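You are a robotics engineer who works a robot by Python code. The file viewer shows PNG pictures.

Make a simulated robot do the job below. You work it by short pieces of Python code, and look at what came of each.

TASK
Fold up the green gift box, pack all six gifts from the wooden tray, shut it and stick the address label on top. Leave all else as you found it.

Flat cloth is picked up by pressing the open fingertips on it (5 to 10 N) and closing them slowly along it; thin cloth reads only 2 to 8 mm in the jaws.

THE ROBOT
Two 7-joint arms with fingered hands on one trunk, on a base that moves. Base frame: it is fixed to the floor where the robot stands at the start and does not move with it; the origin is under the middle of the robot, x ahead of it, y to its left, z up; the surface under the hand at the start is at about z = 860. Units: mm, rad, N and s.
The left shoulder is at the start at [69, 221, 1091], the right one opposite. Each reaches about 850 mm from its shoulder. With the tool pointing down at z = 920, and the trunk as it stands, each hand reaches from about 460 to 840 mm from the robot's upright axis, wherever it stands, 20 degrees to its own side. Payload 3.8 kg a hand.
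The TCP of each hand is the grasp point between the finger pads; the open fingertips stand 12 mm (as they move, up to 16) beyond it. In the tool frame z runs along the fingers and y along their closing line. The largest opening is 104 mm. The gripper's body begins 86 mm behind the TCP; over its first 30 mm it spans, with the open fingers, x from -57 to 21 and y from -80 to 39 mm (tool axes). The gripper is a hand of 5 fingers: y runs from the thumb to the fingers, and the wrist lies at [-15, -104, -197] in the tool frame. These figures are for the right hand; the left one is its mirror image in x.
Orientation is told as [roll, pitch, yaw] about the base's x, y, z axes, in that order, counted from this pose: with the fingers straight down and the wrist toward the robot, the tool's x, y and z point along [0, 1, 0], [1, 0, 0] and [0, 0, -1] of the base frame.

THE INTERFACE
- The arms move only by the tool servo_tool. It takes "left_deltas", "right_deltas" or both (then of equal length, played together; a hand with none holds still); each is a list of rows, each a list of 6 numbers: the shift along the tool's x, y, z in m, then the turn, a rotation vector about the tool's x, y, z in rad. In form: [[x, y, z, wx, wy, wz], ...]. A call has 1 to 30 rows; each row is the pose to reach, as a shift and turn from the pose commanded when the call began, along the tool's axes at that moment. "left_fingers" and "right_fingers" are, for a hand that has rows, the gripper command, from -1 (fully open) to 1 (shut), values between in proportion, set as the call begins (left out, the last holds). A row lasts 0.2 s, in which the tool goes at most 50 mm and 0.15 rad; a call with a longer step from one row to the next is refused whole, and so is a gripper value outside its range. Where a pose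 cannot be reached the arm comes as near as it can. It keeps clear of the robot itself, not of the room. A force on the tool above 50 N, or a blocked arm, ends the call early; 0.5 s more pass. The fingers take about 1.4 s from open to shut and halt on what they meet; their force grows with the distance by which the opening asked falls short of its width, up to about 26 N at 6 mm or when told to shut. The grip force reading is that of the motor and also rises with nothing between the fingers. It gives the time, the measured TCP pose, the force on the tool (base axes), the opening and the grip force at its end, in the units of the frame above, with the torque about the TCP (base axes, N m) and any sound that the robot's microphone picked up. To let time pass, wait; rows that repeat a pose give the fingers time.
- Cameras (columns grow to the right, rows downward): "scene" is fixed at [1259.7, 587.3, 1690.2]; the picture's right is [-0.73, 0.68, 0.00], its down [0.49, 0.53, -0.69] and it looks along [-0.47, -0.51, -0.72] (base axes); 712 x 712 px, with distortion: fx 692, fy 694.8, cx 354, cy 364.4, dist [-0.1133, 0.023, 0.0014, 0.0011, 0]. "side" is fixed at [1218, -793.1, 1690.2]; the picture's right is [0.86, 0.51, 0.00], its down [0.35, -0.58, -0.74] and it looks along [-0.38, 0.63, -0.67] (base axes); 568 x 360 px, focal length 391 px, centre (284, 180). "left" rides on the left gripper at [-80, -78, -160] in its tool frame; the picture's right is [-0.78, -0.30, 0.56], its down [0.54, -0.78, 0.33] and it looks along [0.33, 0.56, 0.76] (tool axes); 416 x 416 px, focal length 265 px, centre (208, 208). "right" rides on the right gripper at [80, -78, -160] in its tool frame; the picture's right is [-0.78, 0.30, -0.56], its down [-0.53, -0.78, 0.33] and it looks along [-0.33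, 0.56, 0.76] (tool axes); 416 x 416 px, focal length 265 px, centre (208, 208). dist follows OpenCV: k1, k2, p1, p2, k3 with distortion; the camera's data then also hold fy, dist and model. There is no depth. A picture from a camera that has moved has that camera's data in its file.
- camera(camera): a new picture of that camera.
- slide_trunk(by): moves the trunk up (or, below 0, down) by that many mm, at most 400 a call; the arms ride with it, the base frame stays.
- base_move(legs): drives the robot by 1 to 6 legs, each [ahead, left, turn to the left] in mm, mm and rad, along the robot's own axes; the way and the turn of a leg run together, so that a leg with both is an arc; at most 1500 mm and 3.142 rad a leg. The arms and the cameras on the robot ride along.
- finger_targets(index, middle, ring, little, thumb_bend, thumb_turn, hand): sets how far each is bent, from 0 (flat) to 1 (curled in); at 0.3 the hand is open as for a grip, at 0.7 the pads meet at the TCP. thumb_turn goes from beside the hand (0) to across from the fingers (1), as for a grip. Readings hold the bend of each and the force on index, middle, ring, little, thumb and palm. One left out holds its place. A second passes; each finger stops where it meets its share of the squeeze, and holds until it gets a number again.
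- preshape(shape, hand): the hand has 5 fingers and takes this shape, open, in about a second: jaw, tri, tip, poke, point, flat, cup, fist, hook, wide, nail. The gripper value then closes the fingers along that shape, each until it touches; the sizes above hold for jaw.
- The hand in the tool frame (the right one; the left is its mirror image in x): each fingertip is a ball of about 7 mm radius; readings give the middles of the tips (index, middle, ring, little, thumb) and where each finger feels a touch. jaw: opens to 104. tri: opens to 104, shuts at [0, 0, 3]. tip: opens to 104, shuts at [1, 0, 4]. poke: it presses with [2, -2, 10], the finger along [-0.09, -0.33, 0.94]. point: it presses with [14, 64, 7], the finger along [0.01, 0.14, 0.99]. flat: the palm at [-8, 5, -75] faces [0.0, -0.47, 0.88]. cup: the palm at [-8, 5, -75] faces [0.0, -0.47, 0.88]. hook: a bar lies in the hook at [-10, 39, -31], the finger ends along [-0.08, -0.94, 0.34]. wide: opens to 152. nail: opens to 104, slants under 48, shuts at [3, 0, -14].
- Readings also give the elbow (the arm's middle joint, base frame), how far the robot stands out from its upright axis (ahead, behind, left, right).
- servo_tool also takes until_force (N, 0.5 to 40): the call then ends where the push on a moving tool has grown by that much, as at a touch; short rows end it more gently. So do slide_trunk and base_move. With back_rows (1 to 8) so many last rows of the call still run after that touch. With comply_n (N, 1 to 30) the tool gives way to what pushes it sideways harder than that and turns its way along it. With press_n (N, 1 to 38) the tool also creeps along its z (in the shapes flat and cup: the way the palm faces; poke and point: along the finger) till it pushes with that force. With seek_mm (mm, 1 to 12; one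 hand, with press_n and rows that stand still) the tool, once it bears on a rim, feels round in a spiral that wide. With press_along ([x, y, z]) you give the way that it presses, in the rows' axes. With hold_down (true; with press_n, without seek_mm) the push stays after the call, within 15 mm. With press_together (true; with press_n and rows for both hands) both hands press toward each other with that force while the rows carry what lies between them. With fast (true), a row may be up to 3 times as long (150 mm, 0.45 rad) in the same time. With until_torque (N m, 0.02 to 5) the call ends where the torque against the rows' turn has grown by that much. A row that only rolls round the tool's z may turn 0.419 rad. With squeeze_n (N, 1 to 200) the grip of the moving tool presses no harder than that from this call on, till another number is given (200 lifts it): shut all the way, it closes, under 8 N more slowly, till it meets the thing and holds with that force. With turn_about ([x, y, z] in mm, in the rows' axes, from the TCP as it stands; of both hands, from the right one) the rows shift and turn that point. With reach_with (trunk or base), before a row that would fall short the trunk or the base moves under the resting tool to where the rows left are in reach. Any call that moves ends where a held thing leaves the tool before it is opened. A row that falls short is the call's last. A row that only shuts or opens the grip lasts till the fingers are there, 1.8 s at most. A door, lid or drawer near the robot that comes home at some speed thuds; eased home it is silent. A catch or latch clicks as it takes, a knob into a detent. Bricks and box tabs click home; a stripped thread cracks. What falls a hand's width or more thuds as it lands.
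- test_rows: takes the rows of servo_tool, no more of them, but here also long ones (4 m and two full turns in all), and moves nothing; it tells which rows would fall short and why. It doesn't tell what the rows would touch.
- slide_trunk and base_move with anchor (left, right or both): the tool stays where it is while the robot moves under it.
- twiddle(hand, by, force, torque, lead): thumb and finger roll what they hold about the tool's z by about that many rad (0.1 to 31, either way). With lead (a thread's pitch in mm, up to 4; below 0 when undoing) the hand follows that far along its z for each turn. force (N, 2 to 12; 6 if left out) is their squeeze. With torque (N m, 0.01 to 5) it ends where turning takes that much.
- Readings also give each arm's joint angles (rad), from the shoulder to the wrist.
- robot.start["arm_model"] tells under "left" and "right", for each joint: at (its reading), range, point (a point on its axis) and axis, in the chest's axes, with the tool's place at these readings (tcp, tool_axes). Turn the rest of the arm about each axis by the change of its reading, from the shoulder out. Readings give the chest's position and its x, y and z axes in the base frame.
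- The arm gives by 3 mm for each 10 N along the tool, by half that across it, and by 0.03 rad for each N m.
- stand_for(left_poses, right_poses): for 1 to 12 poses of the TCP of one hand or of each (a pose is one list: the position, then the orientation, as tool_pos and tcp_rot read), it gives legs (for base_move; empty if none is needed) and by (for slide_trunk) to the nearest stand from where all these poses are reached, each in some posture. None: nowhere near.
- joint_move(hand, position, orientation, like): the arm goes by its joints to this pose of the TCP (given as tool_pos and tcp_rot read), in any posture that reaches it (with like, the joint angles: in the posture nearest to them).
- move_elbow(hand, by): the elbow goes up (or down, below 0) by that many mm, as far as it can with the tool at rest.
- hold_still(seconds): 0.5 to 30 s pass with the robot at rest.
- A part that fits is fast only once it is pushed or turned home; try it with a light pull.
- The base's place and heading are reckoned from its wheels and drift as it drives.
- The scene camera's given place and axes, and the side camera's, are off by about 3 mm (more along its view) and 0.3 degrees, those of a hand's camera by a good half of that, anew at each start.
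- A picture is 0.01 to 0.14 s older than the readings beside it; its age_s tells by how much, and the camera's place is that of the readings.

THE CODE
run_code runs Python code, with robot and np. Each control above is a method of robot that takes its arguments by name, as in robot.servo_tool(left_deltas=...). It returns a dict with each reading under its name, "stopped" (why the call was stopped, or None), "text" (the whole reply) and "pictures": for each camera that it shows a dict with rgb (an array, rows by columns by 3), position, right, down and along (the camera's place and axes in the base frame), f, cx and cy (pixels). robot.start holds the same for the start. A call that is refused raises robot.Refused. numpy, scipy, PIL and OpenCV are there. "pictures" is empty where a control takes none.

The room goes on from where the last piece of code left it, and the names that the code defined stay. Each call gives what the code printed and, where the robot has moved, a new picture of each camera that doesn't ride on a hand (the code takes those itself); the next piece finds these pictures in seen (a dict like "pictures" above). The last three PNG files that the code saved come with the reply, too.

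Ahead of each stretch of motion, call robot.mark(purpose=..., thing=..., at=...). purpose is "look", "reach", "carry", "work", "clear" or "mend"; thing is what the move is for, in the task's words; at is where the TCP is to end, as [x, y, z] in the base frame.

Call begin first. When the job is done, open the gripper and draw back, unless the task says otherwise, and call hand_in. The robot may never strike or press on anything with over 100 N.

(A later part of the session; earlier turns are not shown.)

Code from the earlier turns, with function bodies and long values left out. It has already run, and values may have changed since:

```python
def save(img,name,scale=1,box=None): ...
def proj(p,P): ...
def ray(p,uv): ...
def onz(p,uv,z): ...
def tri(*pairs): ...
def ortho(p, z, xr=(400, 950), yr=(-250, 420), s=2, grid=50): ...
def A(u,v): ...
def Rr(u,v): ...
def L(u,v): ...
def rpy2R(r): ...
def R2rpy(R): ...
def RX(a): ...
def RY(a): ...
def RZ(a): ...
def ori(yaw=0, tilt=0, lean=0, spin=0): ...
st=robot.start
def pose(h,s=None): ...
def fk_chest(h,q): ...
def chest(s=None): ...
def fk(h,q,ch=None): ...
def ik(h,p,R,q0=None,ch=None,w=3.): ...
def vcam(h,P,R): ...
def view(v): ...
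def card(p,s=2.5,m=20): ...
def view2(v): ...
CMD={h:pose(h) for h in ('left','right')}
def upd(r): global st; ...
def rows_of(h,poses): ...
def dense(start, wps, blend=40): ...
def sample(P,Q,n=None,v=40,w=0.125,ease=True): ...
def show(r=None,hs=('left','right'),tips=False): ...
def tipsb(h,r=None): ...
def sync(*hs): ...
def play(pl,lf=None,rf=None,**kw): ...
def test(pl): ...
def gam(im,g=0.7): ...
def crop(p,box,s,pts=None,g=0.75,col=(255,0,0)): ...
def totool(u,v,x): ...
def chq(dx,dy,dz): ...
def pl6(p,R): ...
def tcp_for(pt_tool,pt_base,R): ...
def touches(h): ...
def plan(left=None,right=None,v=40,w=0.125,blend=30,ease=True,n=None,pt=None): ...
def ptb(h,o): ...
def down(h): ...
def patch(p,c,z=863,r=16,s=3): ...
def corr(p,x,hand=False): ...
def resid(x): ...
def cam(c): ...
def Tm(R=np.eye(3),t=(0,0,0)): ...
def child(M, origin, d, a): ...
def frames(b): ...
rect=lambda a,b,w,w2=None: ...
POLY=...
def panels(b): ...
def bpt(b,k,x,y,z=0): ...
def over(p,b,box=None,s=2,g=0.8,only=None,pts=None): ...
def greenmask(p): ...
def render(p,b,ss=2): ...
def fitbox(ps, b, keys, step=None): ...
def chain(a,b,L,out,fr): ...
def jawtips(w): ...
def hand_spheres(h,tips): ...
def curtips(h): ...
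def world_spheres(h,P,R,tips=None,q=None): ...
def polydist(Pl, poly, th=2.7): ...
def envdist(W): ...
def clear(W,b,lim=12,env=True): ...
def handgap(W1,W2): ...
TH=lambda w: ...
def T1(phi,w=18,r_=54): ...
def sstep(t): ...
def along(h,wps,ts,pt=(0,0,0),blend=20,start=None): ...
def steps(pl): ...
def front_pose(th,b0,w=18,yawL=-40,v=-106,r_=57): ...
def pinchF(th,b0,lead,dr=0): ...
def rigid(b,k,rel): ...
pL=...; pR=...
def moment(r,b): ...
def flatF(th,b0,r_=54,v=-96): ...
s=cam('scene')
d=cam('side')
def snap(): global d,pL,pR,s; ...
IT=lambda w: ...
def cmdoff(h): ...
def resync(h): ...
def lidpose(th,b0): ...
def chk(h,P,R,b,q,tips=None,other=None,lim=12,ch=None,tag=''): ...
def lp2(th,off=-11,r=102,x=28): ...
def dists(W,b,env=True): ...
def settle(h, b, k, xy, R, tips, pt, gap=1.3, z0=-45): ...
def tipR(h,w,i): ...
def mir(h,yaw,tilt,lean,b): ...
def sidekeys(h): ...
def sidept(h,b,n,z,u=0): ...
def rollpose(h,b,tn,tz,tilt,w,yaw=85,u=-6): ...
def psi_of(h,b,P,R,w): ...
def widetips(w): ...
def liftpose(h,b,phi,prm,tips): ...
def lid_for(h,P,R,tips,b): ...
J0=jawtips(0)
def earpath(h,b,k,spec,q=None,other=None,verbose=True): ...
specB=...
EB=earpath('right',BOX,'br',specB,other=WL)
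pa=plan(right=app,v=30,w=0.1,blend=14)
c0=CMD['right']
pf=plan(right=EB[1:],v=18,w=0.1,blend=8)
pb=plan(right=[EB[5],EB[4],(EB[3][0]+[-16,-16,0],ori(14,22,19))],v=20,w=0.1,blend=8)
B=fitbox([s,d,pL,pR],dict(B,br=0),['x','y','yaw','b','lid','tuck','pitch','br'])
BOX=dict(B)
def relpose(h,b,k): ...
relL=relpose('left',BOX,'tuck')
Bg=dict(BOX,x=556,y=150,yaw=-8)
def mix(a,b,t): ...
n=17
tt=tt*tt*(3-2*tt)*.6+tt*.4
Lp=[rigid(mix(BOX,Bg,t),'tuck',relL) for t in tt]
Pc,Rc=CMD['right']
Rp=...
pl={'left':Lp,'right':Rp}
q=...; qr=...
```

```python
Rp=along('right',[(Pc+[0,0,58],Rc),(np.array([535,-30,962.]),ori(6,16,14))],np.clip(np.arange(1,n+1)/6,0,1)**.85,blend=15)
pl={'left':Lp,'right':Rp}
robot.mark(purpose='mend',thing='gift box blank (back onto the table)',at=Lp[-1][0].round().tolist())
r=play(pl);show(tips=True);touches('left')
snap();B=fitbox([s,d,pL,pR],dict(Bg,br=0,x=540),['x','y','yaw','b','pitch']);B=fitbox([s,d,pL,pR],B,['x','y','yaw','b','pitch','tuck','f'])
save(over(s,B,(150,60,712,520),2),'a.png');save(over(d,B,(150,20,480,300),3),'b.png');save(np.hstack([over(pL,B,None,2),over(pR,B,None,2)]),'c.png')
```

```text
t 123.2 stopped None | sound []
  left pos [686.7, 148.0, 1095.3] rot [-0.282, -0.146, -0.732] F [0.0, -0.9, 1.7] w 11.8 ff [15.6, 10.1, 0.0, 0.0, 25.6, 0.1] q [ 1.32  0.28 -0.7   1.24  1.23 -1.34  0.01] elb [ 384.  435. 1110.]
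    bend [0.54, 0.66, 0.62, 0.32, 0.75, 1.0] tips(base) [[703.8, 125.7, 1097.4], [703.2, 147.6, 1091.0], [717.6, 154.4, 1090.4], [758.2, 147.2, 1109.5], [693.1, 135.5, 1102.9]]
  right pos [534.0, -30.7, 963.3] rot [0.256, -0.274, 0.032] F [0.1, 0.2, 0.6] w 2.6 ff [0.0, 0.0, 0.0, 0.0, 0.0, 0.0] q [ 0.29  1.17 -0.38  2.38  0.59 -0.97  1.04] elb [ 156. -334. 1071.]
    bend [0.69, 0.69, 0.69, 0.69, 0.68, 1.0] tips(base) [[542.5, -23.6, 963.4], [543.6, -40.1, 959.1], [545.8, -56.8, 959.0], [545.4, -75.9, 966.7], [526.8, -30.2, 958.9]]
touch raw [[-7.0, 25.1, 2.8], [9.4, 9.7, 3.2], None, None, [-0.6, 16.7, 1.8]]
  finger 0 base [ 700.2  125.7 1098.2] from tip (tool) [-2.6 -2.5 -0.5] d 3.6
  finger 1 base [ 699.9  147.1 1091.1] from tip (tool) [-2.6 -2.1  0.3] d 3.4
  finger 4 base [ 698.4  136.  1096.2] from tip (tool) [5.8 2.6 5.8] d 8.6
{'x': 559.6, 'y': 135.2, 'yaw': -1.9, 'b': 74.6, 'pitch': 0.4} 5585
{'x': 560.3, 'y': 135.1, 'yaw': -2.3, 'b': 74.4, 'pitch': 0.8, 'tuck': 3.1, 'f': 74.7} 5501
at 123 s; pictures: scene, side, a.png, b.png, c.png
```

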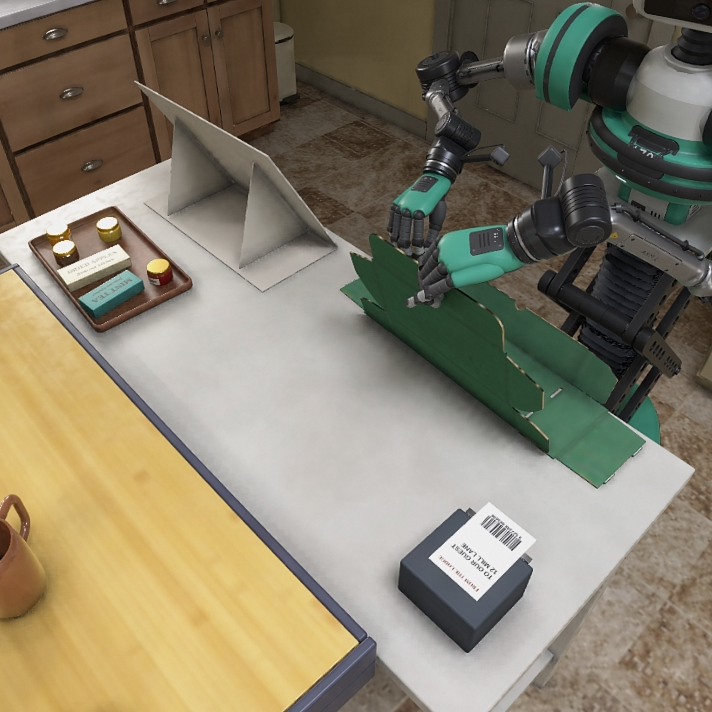

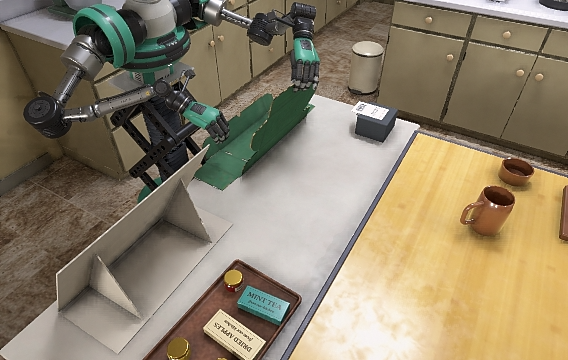

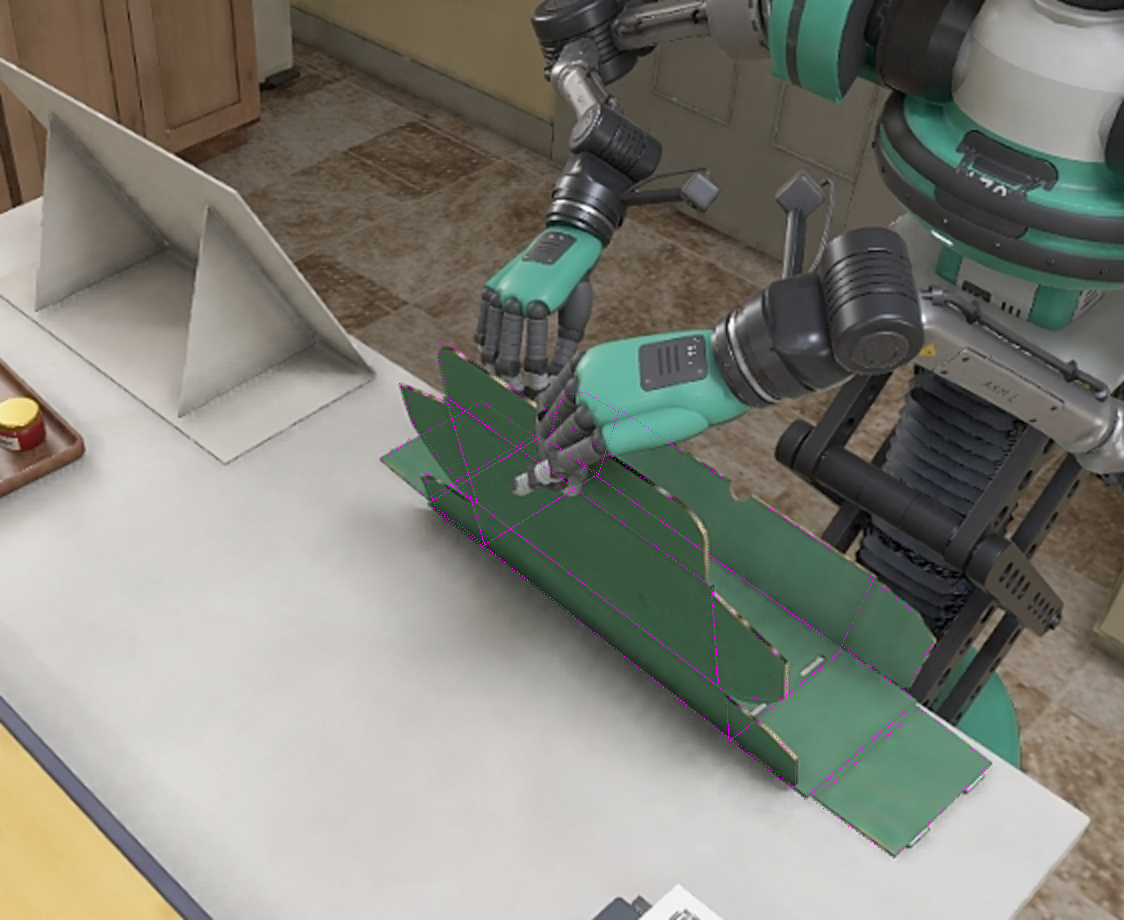

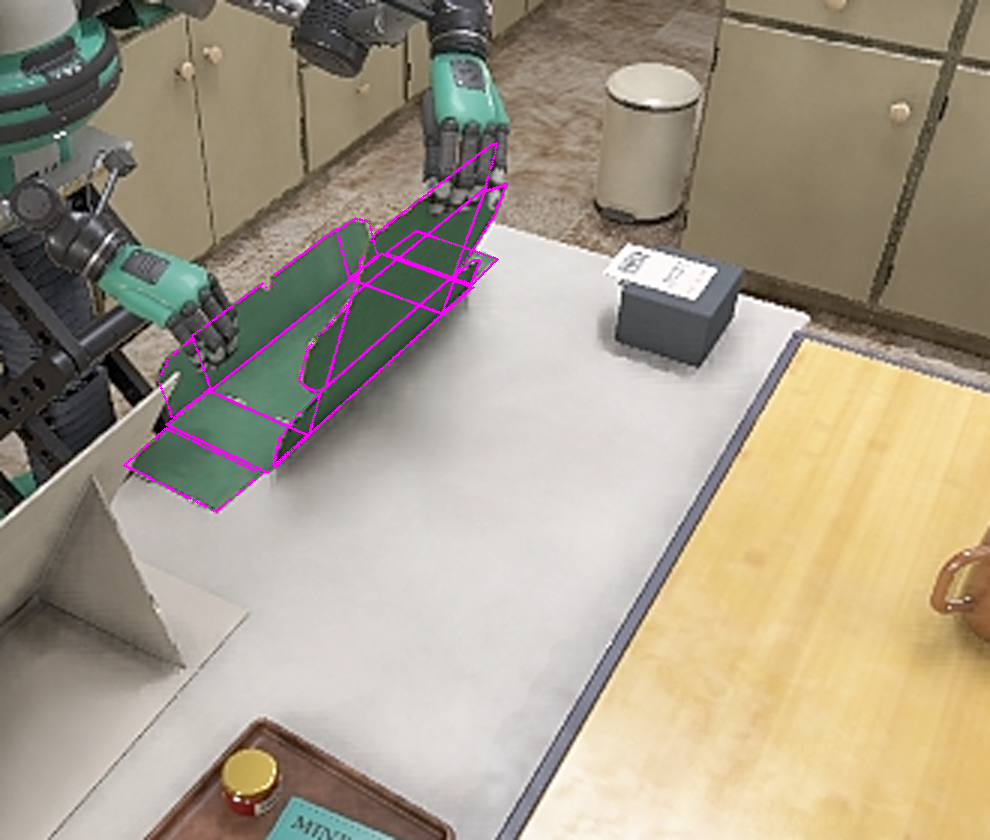

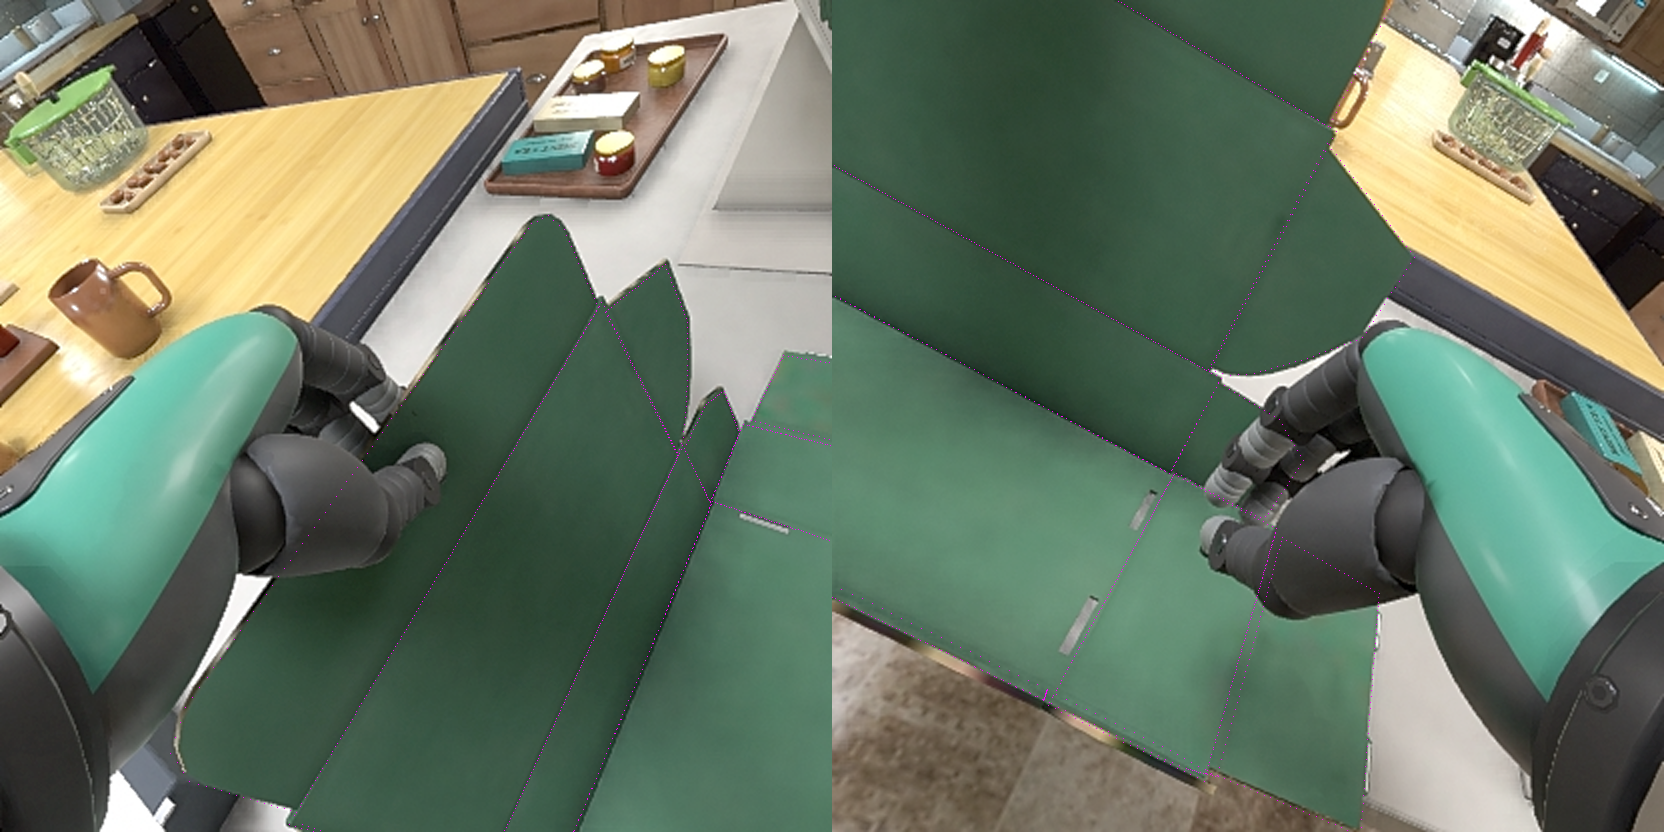

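```python
BOX=dict(B,pitch=0,tuck=0,b=74.8,f=76,br=0,lid=0)
relL=relpose('left',BOX,'tuck');Bg=dict(BOX,x=556,y=160,yaw=-6,b=91)
n=9;tt=np.arange(1,n+1)/n;tt=tt*tt*(3-2*tt)*.6+tt*.4
Lp=[rigid(mix(BOX,Bg,t),'tuck',relL) for t in tt];pl={'left':Lp};steps(pl);q=np.array(st['left_joint angles'])
WR=world_spheres('right',*pose('right'),q=np.array(st['right_joint angles']))
q=chk('left',*Lp[-1],None,q,other=WR);print(clear(WR,Bg,30))
robot.mark(purpose='work',thing='lid of the gift box (hold it upright)',at=Lp[-1][0].round().tolist())
r=play(pl);show(hs=('left',),tips=True);touches('left')
snap();B=fitbox([s,d,pL,pR],dict(Bg),['x','y','yaw','b','pitch']);B=fitbox([s,d,pL,pR],B,['x','y','yaw','b','pitch','tuck','lid'])
save(over(s,B,(150,60,712,520),2),'a.png');save(np.hstack([over(pL,B,None,2),over(pR,B,None,2)]),'c.png')
```

```text
left max step 10.8 0.042
 [ 616.  173. 1102.] ik 0.0 0.0 m 0.67 [ 1.05  0.53 -0.6   1.82  1.16 -1.22  0.04] gap 196 | 
mid-wr:30
t 125.4 stopped None | sound []
  left pos [615.5, 172.1, 1102.8] rot [-0.093, -0.359, -0.841] F [0.3, -0.4, 0.4] w 12.1 ff [15.0, 10.8, 0.1, 0.0, 25.8, 0.0] q [ 1.07  0.56 -0.64  1.82  1.18 -1.2   0.06] elb [ 336.  508. 1063.]
    bend [0.53, 0.67, 0.62, 0.32, 0.75, 1.0] tips(base) [[630.1, 147.2, 1110.1], [632.5, 170.6, 1103.2], [646.9, 176.6, 1106.6], [680.1, 167.6, 1136.2], [618.8, 159.5, 1112.0]]
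touch raw [[-7.0, 25.7, 2.7], [10.1, 8.7, 3.2], None, None, [-0.2, 16.0, 1.7]]
  finger 0 base [ 626.6  148.8 1109.9] from tip (tool) [-1.6 -3.3 -0.9] d 3.8
  finger 1 base [ 629.2  171.5 1102. ] from tip (tool) [-1.9 -3.1  0.3] d 3.6
  finger 4 base [ 625.6  160.3 1106.9] from tip (tool) [6.2 1.9 5.7] d 8.6
{'x': 551.5, 'y': 159.6, 'yaw': -5.2, 'b': 88.7, 'pitch': -1.2} 5488
{'x': 551.2, 'y': 159.5, 'yaw': -5.5, 'b': 88.2, 'pitch': -0.6, 'tuck': 2.4, 'lid': 0.6} 5450
at 125 s; pictures: scene, side, a.png, c.png
```

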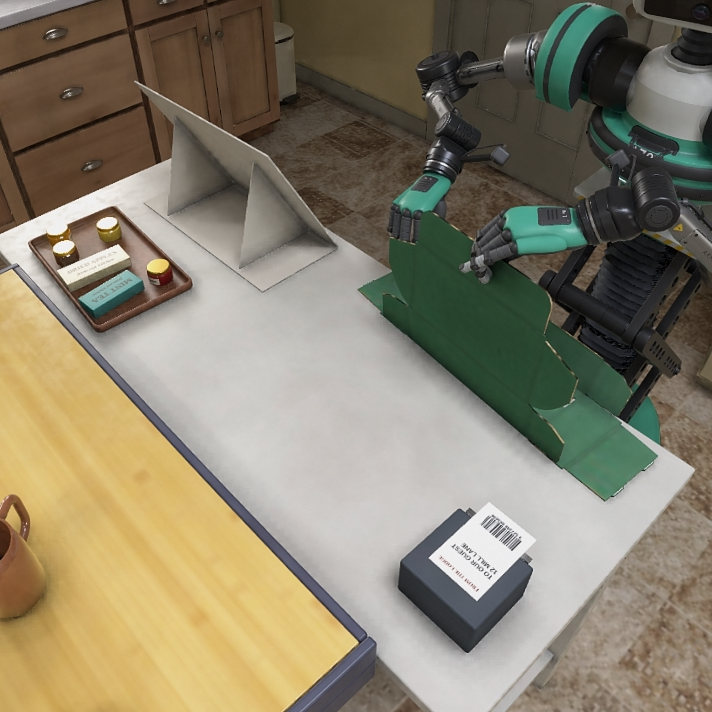

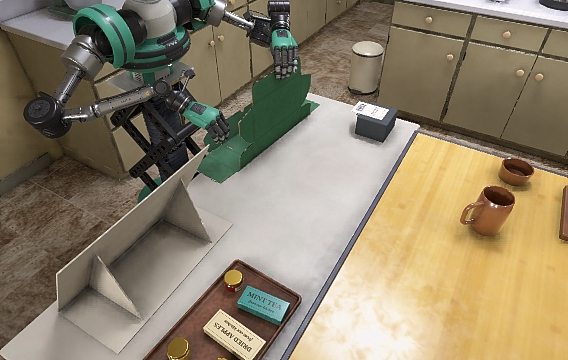

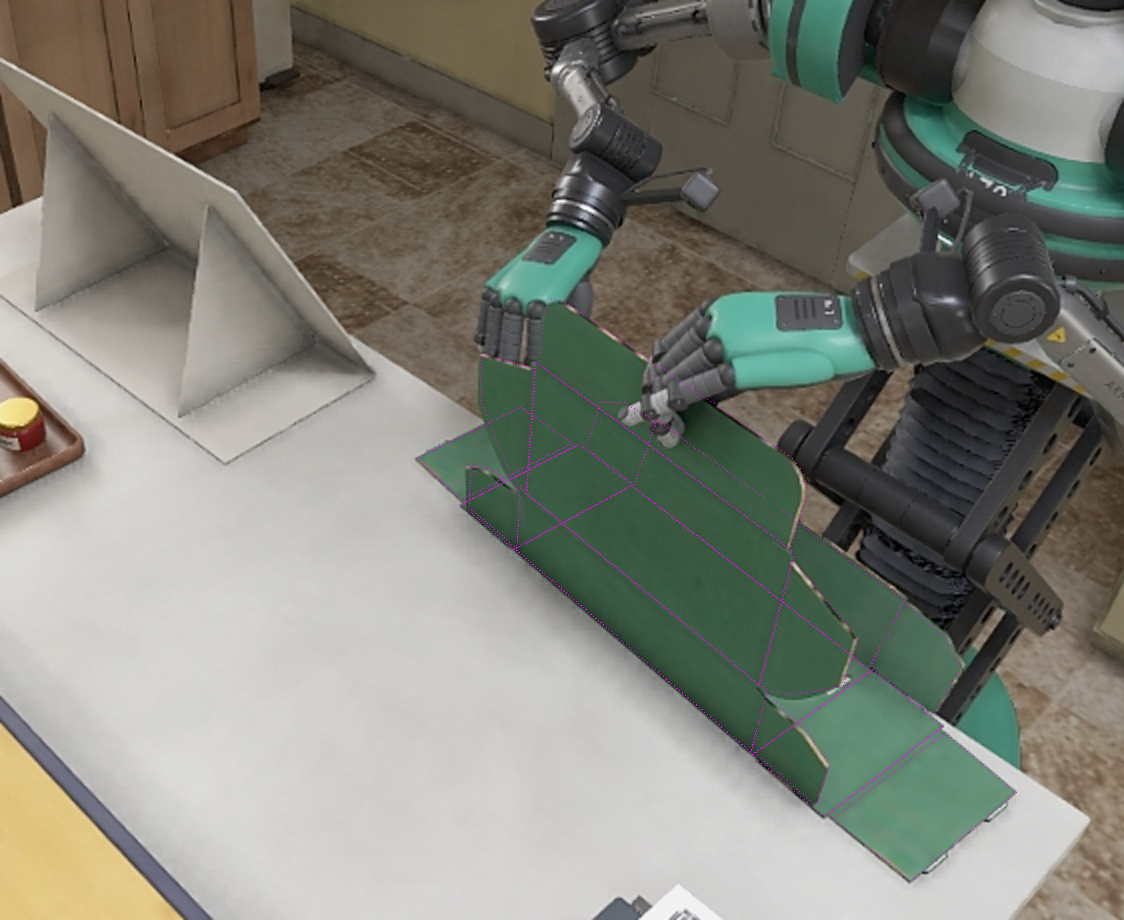

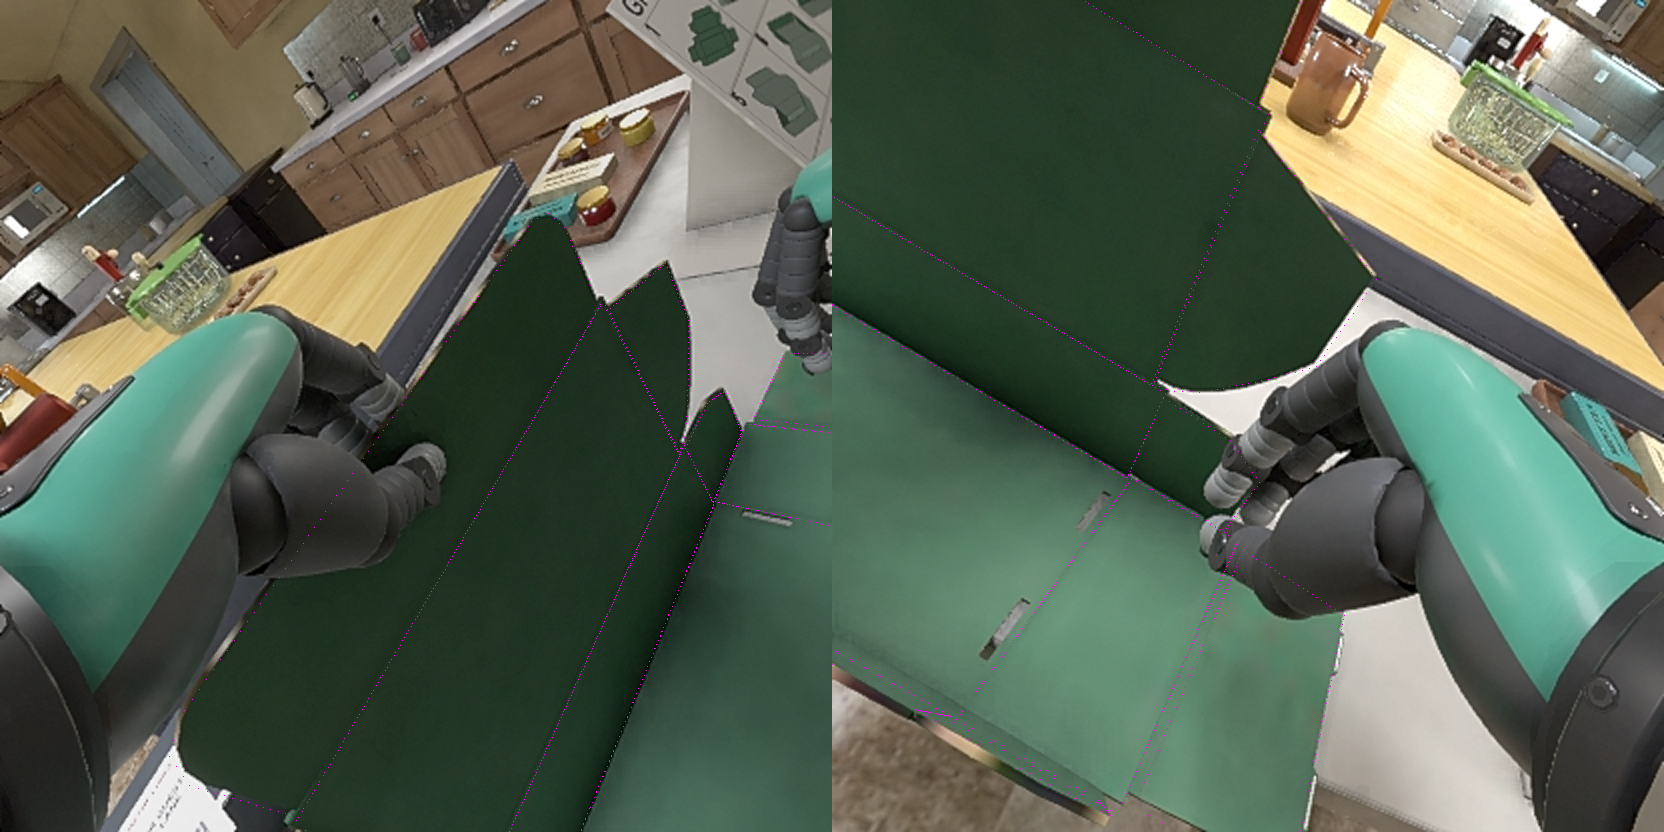

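```python
BOX=dict(B,pitch=0,tuck=0,lid=0,b=89,x=551.3,yaw=-5.4)
WL=world_spheres('left',*pose('left'),q=np.array(st['left_joint angles']))
EB=earpath('right',BOX,'br',specB,other=WL);R0e=EB[0][1]
app=[(np.array([560,-80,930.]),ori(12,22,19)),(np.array([625,-88,900.]),R0e),(EB[0][0]+[6,-26,1],R0e),(EB[0][0]+[7,0,0],R0e)]
pa=plan(right=app,left=[(CMD['left'][0]+[0,0,-8.5],CMD['left'][1])],v=30,w=0.1,blend=14);steps(pa);q=np.array(st['right_joint angles'])
for P,R in pa['right']:q=chk('right',P,R,BOX,q,J0,WL,lim=22)
```

```text
0 thumb[64. 64.] [658. -31. 894.] ik 0.0 0.0 m 0.69 [ 0.51  0.9  -0.62  1.79  0.74 -0.47  0.66] gap 204 | thumb-br:1
20 thumb[69. 58.] [629. -38. 894.] ik 0.0 0.0 m 0.57 [ 0.37  0.95 -0.53  1.91  0.65 -0.51  0.76] gap 220 | thumb-br:1
45 thumb[66. 46.] [596. -30. 895.] ik 0.0 0.0 m 0.42 [ 0.2   0.92 -0.41  2.06  0.45 -0.61  0.92] gap 221 | thumb-br:1 palm-wr:8 idx-wr:11
70 thumb[70. 37.] [568. -11. 892.] ik 0.0 0.0 m 0.3 [ 0.11  0.84 -0.38  2.19  0.26 -0.78  1.02] gap 211 | thumb-br:1 idx-br:3
90 idx[48. 26.] [551.   5. 889.] ik 0.0 0.0 m 0.23 [ 0.09  0.77 -0.41  2.25  0.14 -0.92  1.07] gap 205 | idx-br:1 thumb-br:6
115 idx[48. 26.] [553.  26. 889.] ik 0.0 0.0 m 0.24 [ 0.15  0.65 -0.48  2.24  0.03 -1.08  1.11] gap 188 | idx-br:1 thumb-br:11
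140 idx[48. 26.] [563.  46. 889.] ik 0.0 0.0 m 0.29 [ 0.21  0.51 -0.55  2.2  -0.13 -1.19  1.17] gap 162 | idx-br:1 mid-br:6
left max step 1.2 0.0
right max step 28.5 0.064
 [540. -40. 956.] ik 0.0 0.0 m 0.14 [ 0.24  1.21 -0.36  2.34  0.6  -0.87  1.03] gap 204 | 
 [549. -59. 944.] ik 0.0 0.0 m 0.21 [ 0.14  1.28 -0.31  2.27  0.62 -0.67  1.03] gap 225 | 
 [563. -79. 929.] ik 0.0 0.0 m 0.31 [ 0.1   1.32 -0.32  2.17  0.67 -0.47  0.98] gap 248 | 
 [588. -83. 917.] ik 0.0 0.0 m 0.43 [ 0.23  1.24 -0.43  2.05  0.76 -0.41  0.84] gap 255 | 
 [614. -87. 905.] ik 0.0 0.0 m 0.56 [ 0.35  1.17 -0.54  1.93  0.87 -0.36  0.69] gap 262 | 
 [639. -77. 898.] ik 0.0 0.0 m 0.66 [ 0.45  1.08 -0.61  1.83  0.91 -0.37  0.6 ] gap 250 | 
 [660. -58. 895.] ik 0.0 0.0 m 0.72 [ 0.52  0.97 -0.64  1.76  0.88 -0.42  0.58] gap 225 | thumb-br:18 ring-table:22
 [664. -39. 894.] ik 0.0 0.0 m 0.73 [ 0.53  0.91 -0.64  1.76  0.8  -0.46  0.61] gap 208 | thumb-br:9 ring-table:21 thumb-table:21
 [665. -31. 894.] ik 0.0 0.0 m 0.72 [ 0.53  0.88 -0.63  1.76  0.76 -0.47  0.63] gap 201 | thumb-br:6 ring-table:20 thumb-table:21
at 125 s; pictures: none, as the robot has not moved
```

```python
robot.mark(purpose='reach',thing='right back ear of the gift box',at=pa['right'][-1][0].round().tolist())
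r=play(pa);show(tips=True);touches('left')
snap();B=fitbox([s,d,pL,pR],dict(BOX),['x','y','yaw','b','tuck','lid'])
save(over(s,B,(150,60,712,520),2),'a.png');save(np.hstack([over(pL,B,None,2),over(pR,B,None,2)]),'c.png')
```

```text
t 128.4 stopped None | sound []
  left pos [616.1, 173.4, 1100.8] rot [-0.089, -0.37, -0.843] F [0.6, 0.1, 10.7] w 12.4 ff [14.8, 13.0, 0.0, 0.0, 26.8, 0.0] q [ 1.06  0.56 -0.63  1.83  1.18 -1.18  0.06] elb [ 333.  513. 1062.]
    bend [0.53, 0.66, 0.62, 0.32, 0.76, 1.0] tips(base) [[630.6, 148.6, 1108.4], [633.8, 170.8, 1101.6], [647.4, 177.9, 1104.9], [680.4, 169.1, 1134.9], [619.3, 160.8, 1110.1]]
  right pos [662.1, -31.5, 895.2] rot [0.419, -0.421, 0.077] F [-0.6, 0.2, 0.0] w 2.6 ff [0.0, 0.1, 0.1, 0.1, 0.0, 0.0] q [ 0.52  0.88 -0.61  1.77  0.76 -0.49  0.62] elb [ 211. -284. 1014.]
    bend [0.69, 0.69, 0.69, 0.69, 0.68, 1.0] tips(base) [[669.7, -23.8, 897.6], [673.1, -39.1, 891.1], [677.2, -55.4, 888.7], [677.9, -75.4, 893.3], [655.5, -30.9, 889.9]]
touch raw [[-6.9, 26.8, 3.9], [9.1, 10.1, 3.2], None, None, [-0.4, 15.8, 2.3]]
  finger 0 base [ 628.1  149.1 1107.4] from tip (tool) [-1.5 -2.2  0.3] d 2.7
  finger 1 base [ 629.9  171.1 1100.7] from tip (tool) [-2.7 -3.   0. ] d 4.0
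  finger 4 base [ 626.   161.4 1104.4] from tip (tool) [6.  1.7 6.3] d 8.9
{'x': 552.5, 'y': 159.9, 'yaw': -5.2, 'b': 87.3, 'tuck': 2.2, 'lid': 3.0} 5601
at 128 s; pictures: scene, side, a.png, c.png
```

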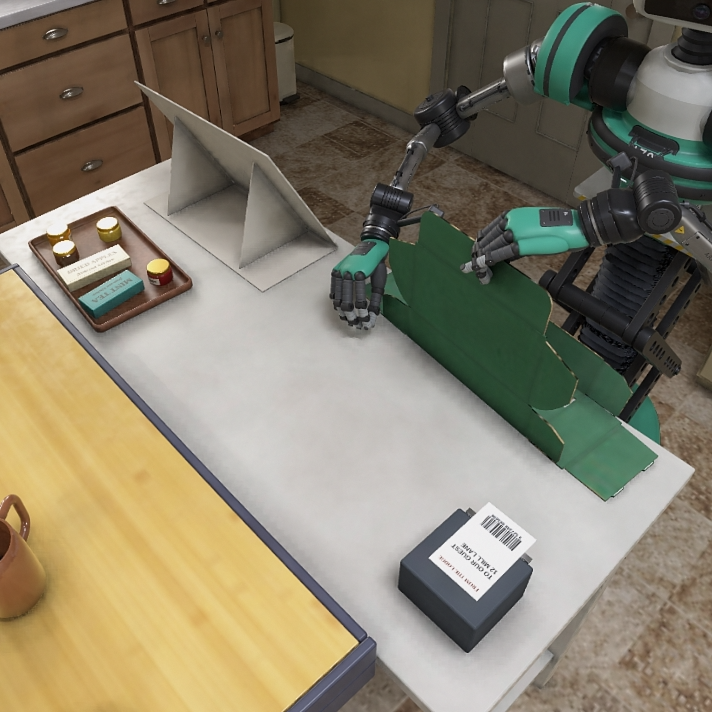

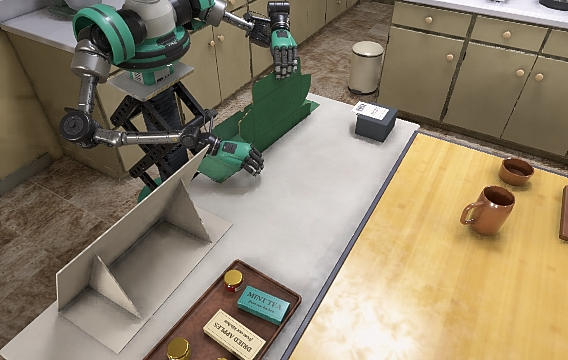

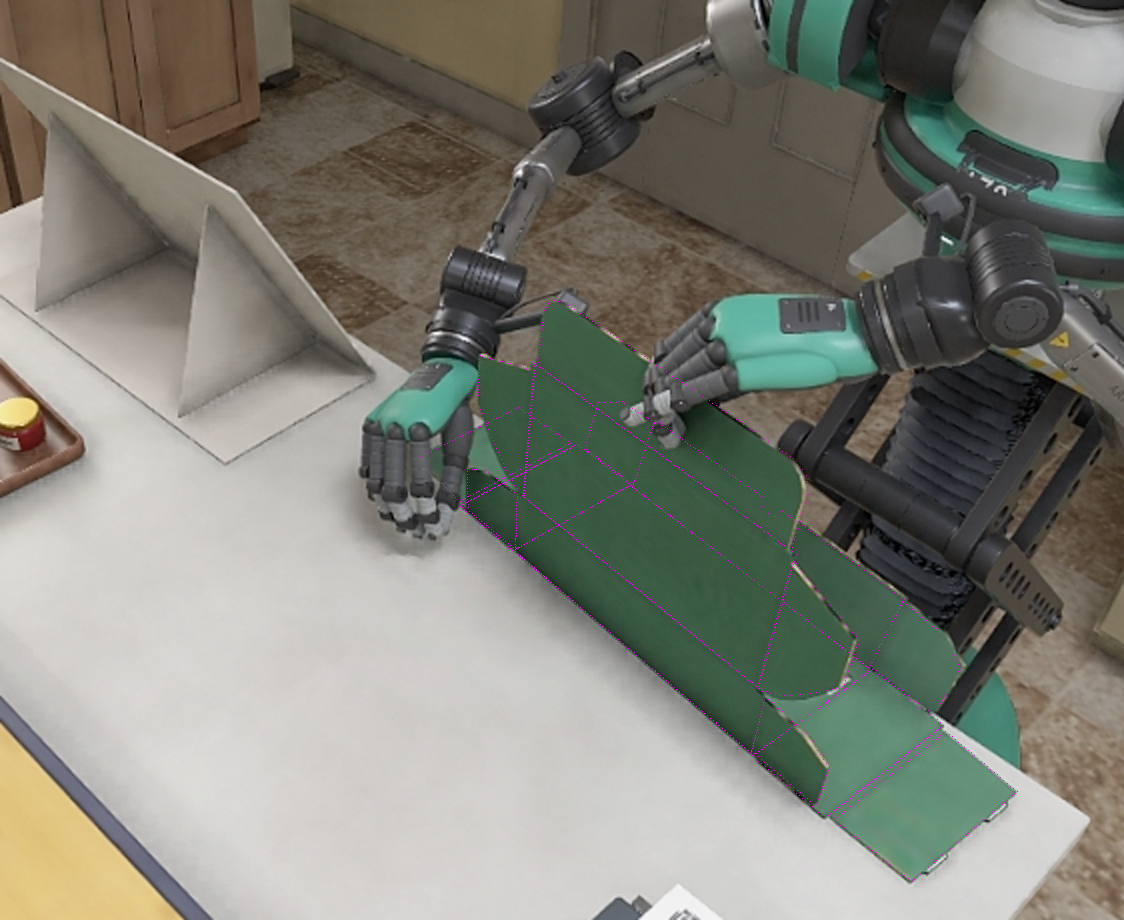

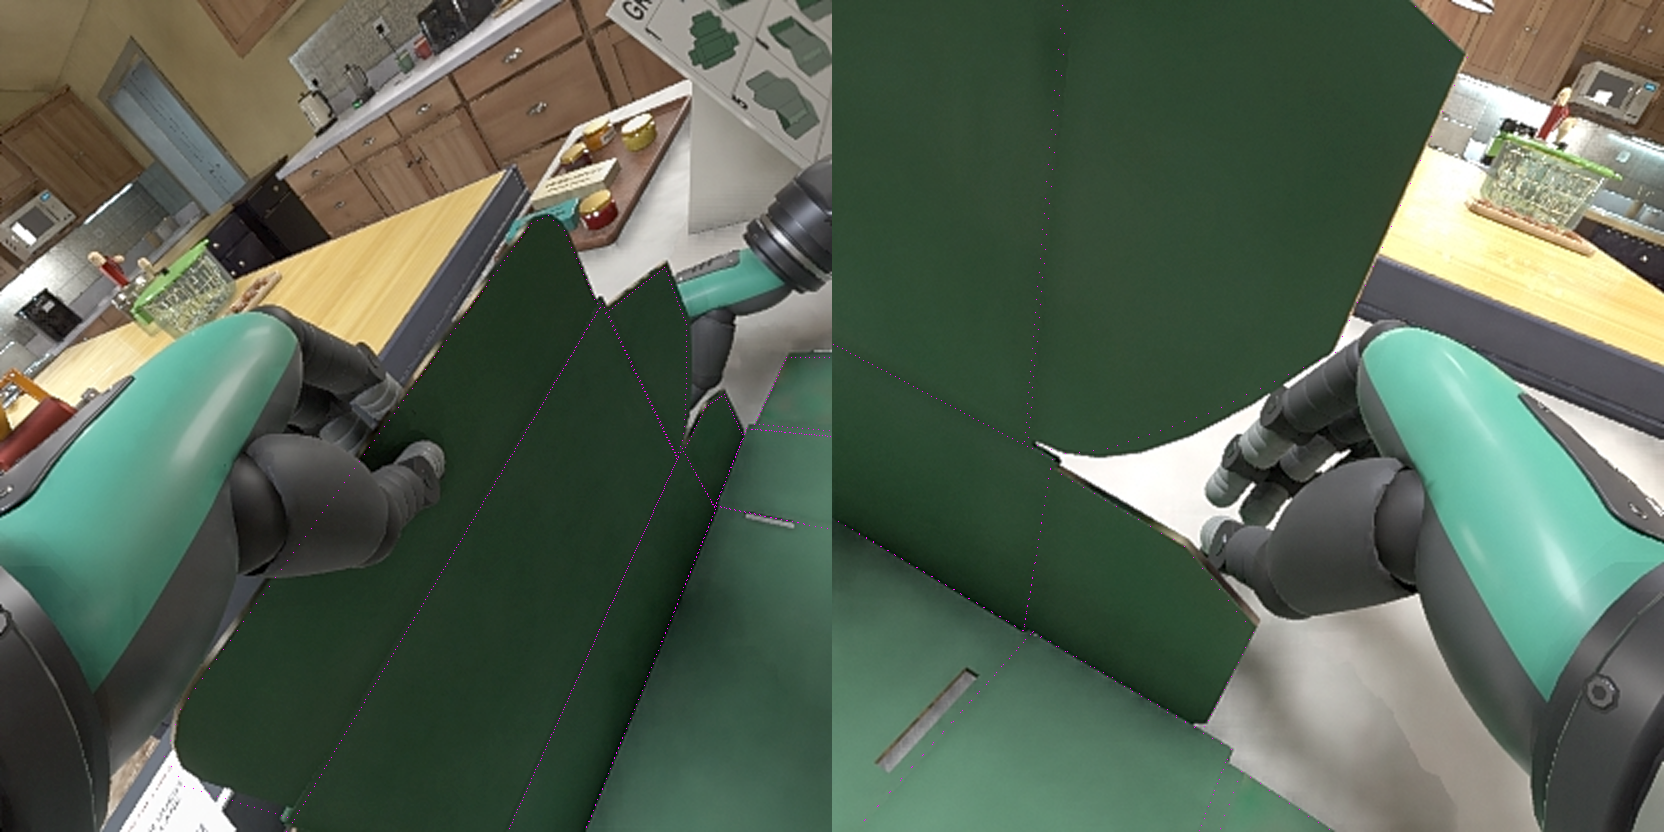

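```python
BOX=dict(BOX,x=552,y=159.8,yaw=-5.3,b=88.5)
pf=plan(right=EB[:5],v=16,w=0.1,blend=8);n=len(pf['right'])
PL,RL=CMD['left'];pf['left']=[(PL+[0,0,-3.5*min(1,(i+1)/2)],RL) for i in range(n)];steps(pf)
robot.mark(purpose='work',thing='right back ear of the gift box',at=EB[-1][0].round().tolist())
r=play(pf);show();touches('right')
snap();B=fitbox([s,d,pL,pR],dict(BOX,br=90),['x','y','yaw','b'])
save(over(s,B,(150,60,712,520),2),'a.png');save(np.hstack([over(pL,B,None,2),over(pR,B,None,2)]),'c.png')
```

```text
right max step 15.3 0.041
left max step 1.8 0.0
t 131.0 stopped None | sound []
  left pos [614.9, 172.3, 1100.3] rot [-0.088, -0.378, -0.842] F [-0.2, 1.6, 16.1] w 12.8 ff [15.7, 13.8, 0.0, 0.0, 28.1, 0.0] q [ 1.05  0.56 -0.63  1.83  1.17 -1.17  0.05] elb [ 335.  515. 1062.]
  right pos [550.3, 5.6, 891.1] rot [0.375, -0.328, -0.135] F [-0.2, -1.0, -0.3] w 2.5 ff [0.7, 0.0, 0.0, 0.0, 0.0, 0.0] q [ 0.08  0.76 -0.4   2.25  0.14 -0.92  1.06] elb [ 134. -262.  969.]
touch raw [[10.7, 8.8, 8.7], None, None, None, None]
  finger 0 base [561.7  17.3 890. ] from tip (tool) [ 4.9 -0.3  5. ] d 7.0
{'x': 551.9, 'y': 159.7, 'yaw': -5.5, 'b': 89.1} 5994
at 131 s; pictures: scene, side, a.png, c.png
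```

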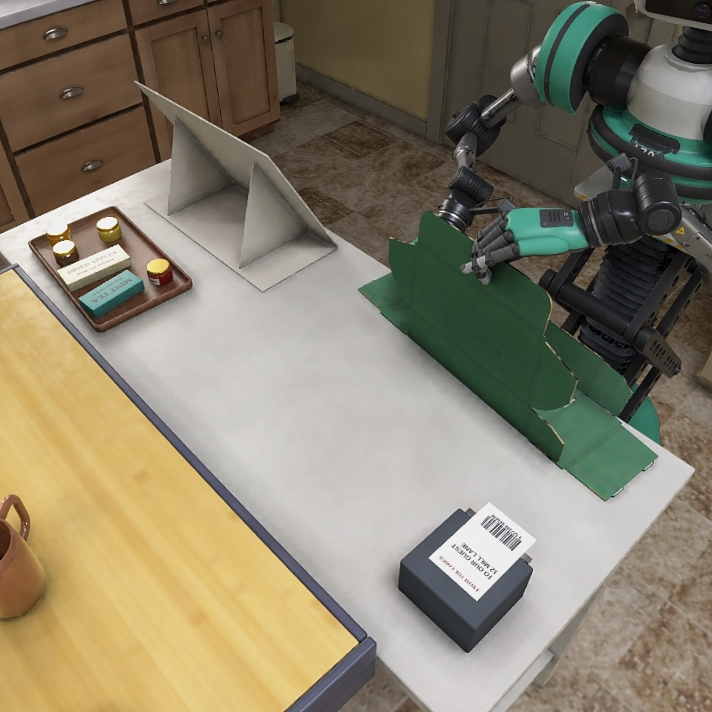

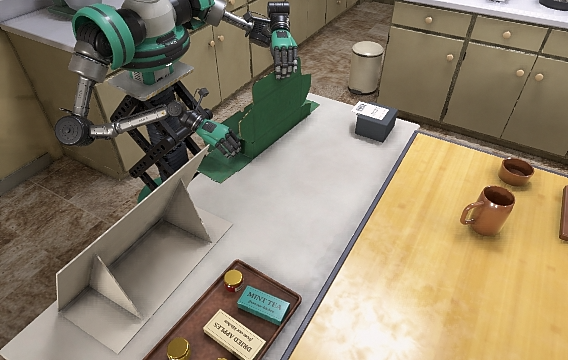

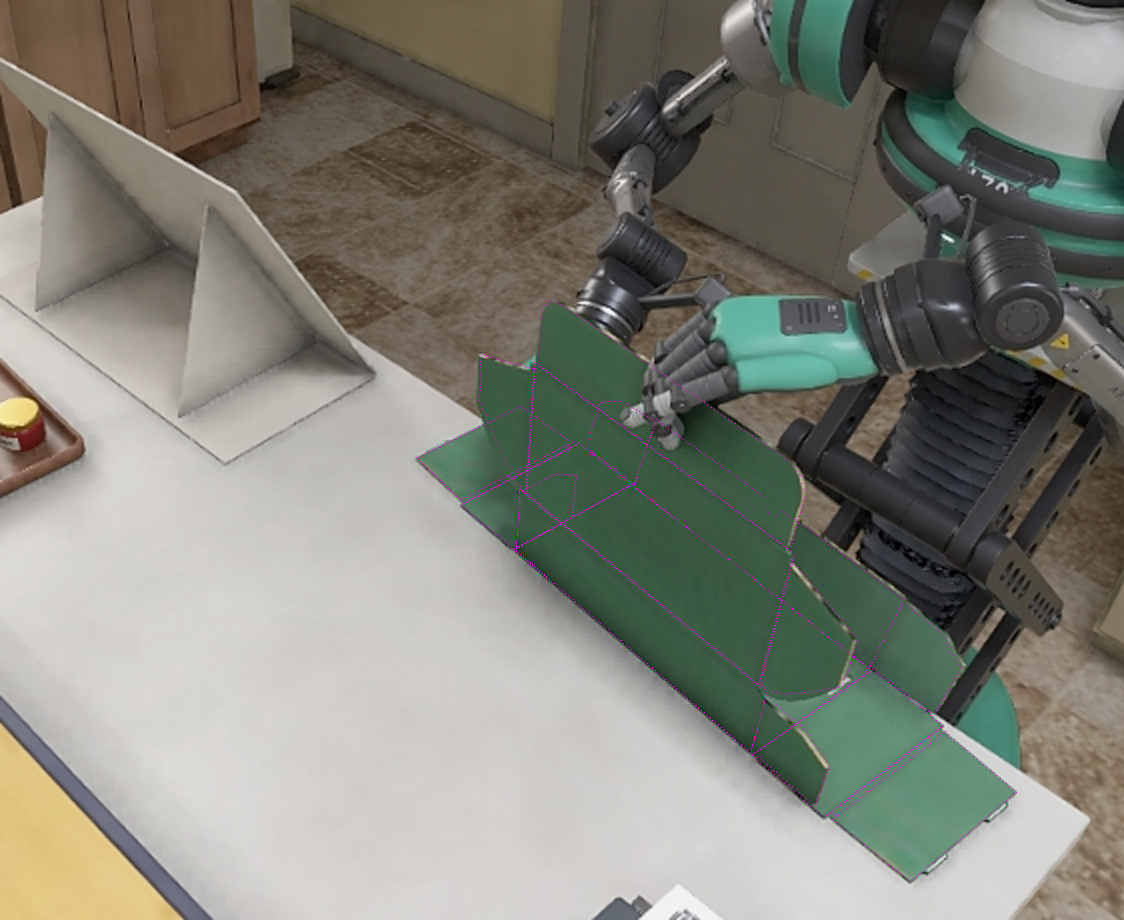

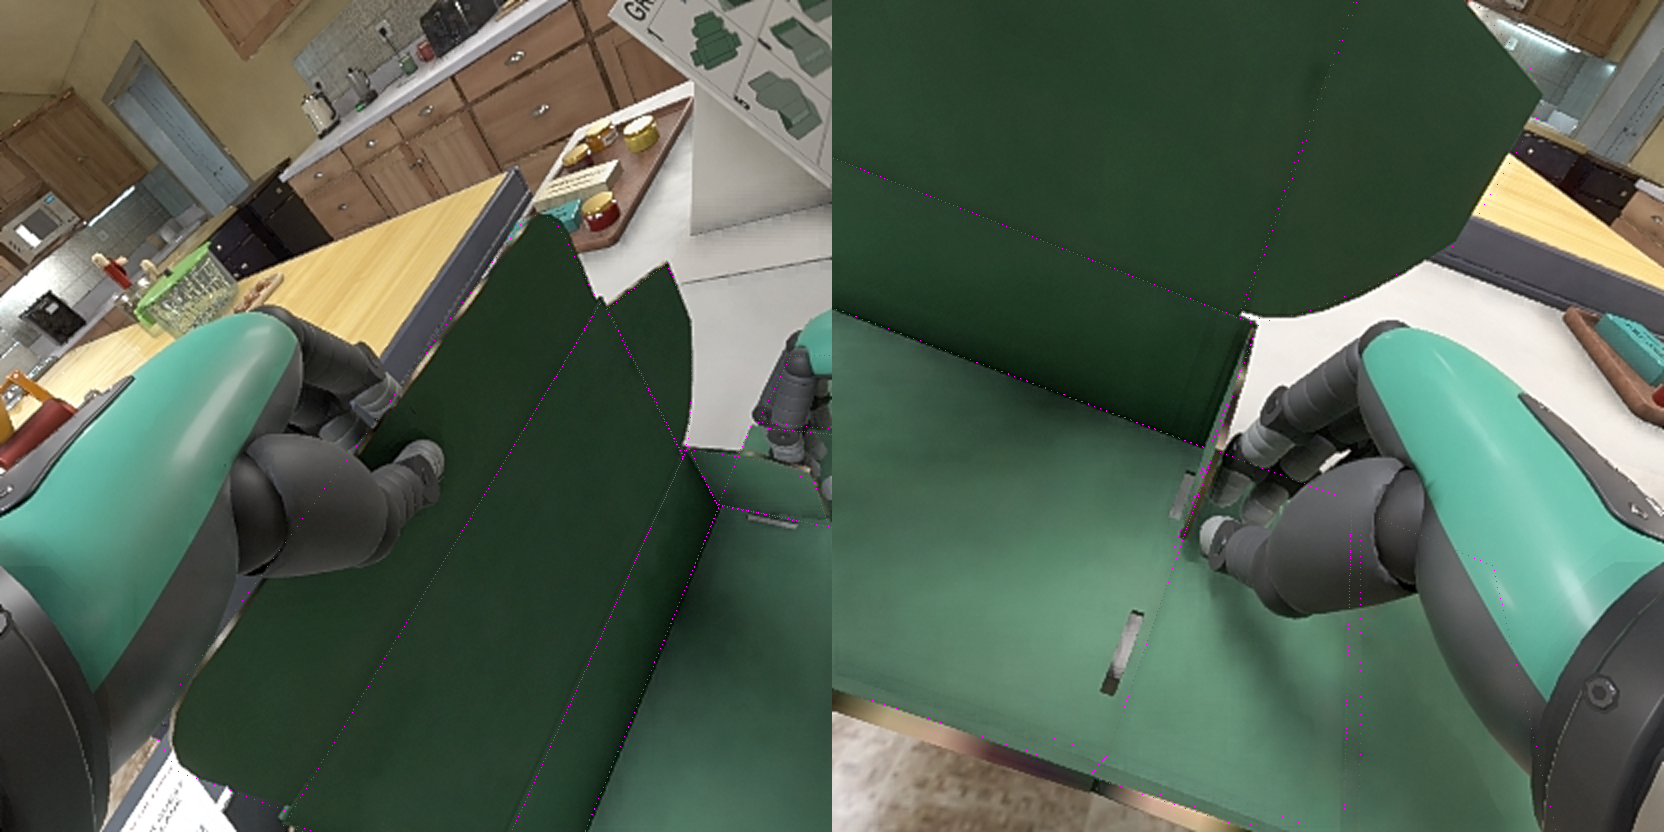

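```python
c0=CMD['right'];pf=plan(right=EB[5:],v=12,w=0.1,blend=8);CMD['right']=pf['right'][-1]
pb=plan(right=[EB[5],EB[4],(EB[3][0]+[-22,-22,0],mir('right',14,24,18,BOX))],v=20,w=0.1,blend=8);CMD['right']=c0
pl={'right':pf['right']+pf['right'][-1:]+pb['right']};steps(pl);print(len(pl['right']))
r=play(pl);show();touches('right')
snap();B=fitbox([s,d,pL,pR],dict(BOX,br=76),['x','y','yaw','b'])
save(over(d,B,(150,20,480,300),3),'b.png');save(np.hstack([over(pL,B,None,2),over(pR,B,None,2)]),'c.png')
```

```text
right max step 18.9 0.077
13
t 134.2 stopped None | sound []
  left pos [614.9, 172.4, 1100.2] rot [-0.088, -0.38, -0.842] F [0.4, 0.6, 15.5] w 12.8 ff [15.3, 14.0, 0.0, 0.0, 27.8, 0.1] q [ 1.05  0.56 -0.63  1.83  1.17 -1.17  0.05] elb [ 332.  516. 1058.]
  right pos [544.8, -31.2, 894.2] rot [0.337, -0.397, 0.016] F [-0.8, -0.2, -0.3] w 2.8 ff [0.0, 0.1, 0.0, 0.1, 0.1, 0.0] q [-0.02  0.99 -0.3   2.24  0.29 -0.66  1.01] elb [ 114. -310. 1018.]
touch raw [[10.7, 8.8, 8.7], None, None, None, None]
  finger 0 base [554.5 -18.1 893.3] from tip (tool) [4.  0.6 4.6] d 6.1
{'x': 553.5, 'y': 158.8, 'yaw': -5.3, 'b': 89.4} 7563
at 134 s; pictures: scene, side, b.png, c.png
```

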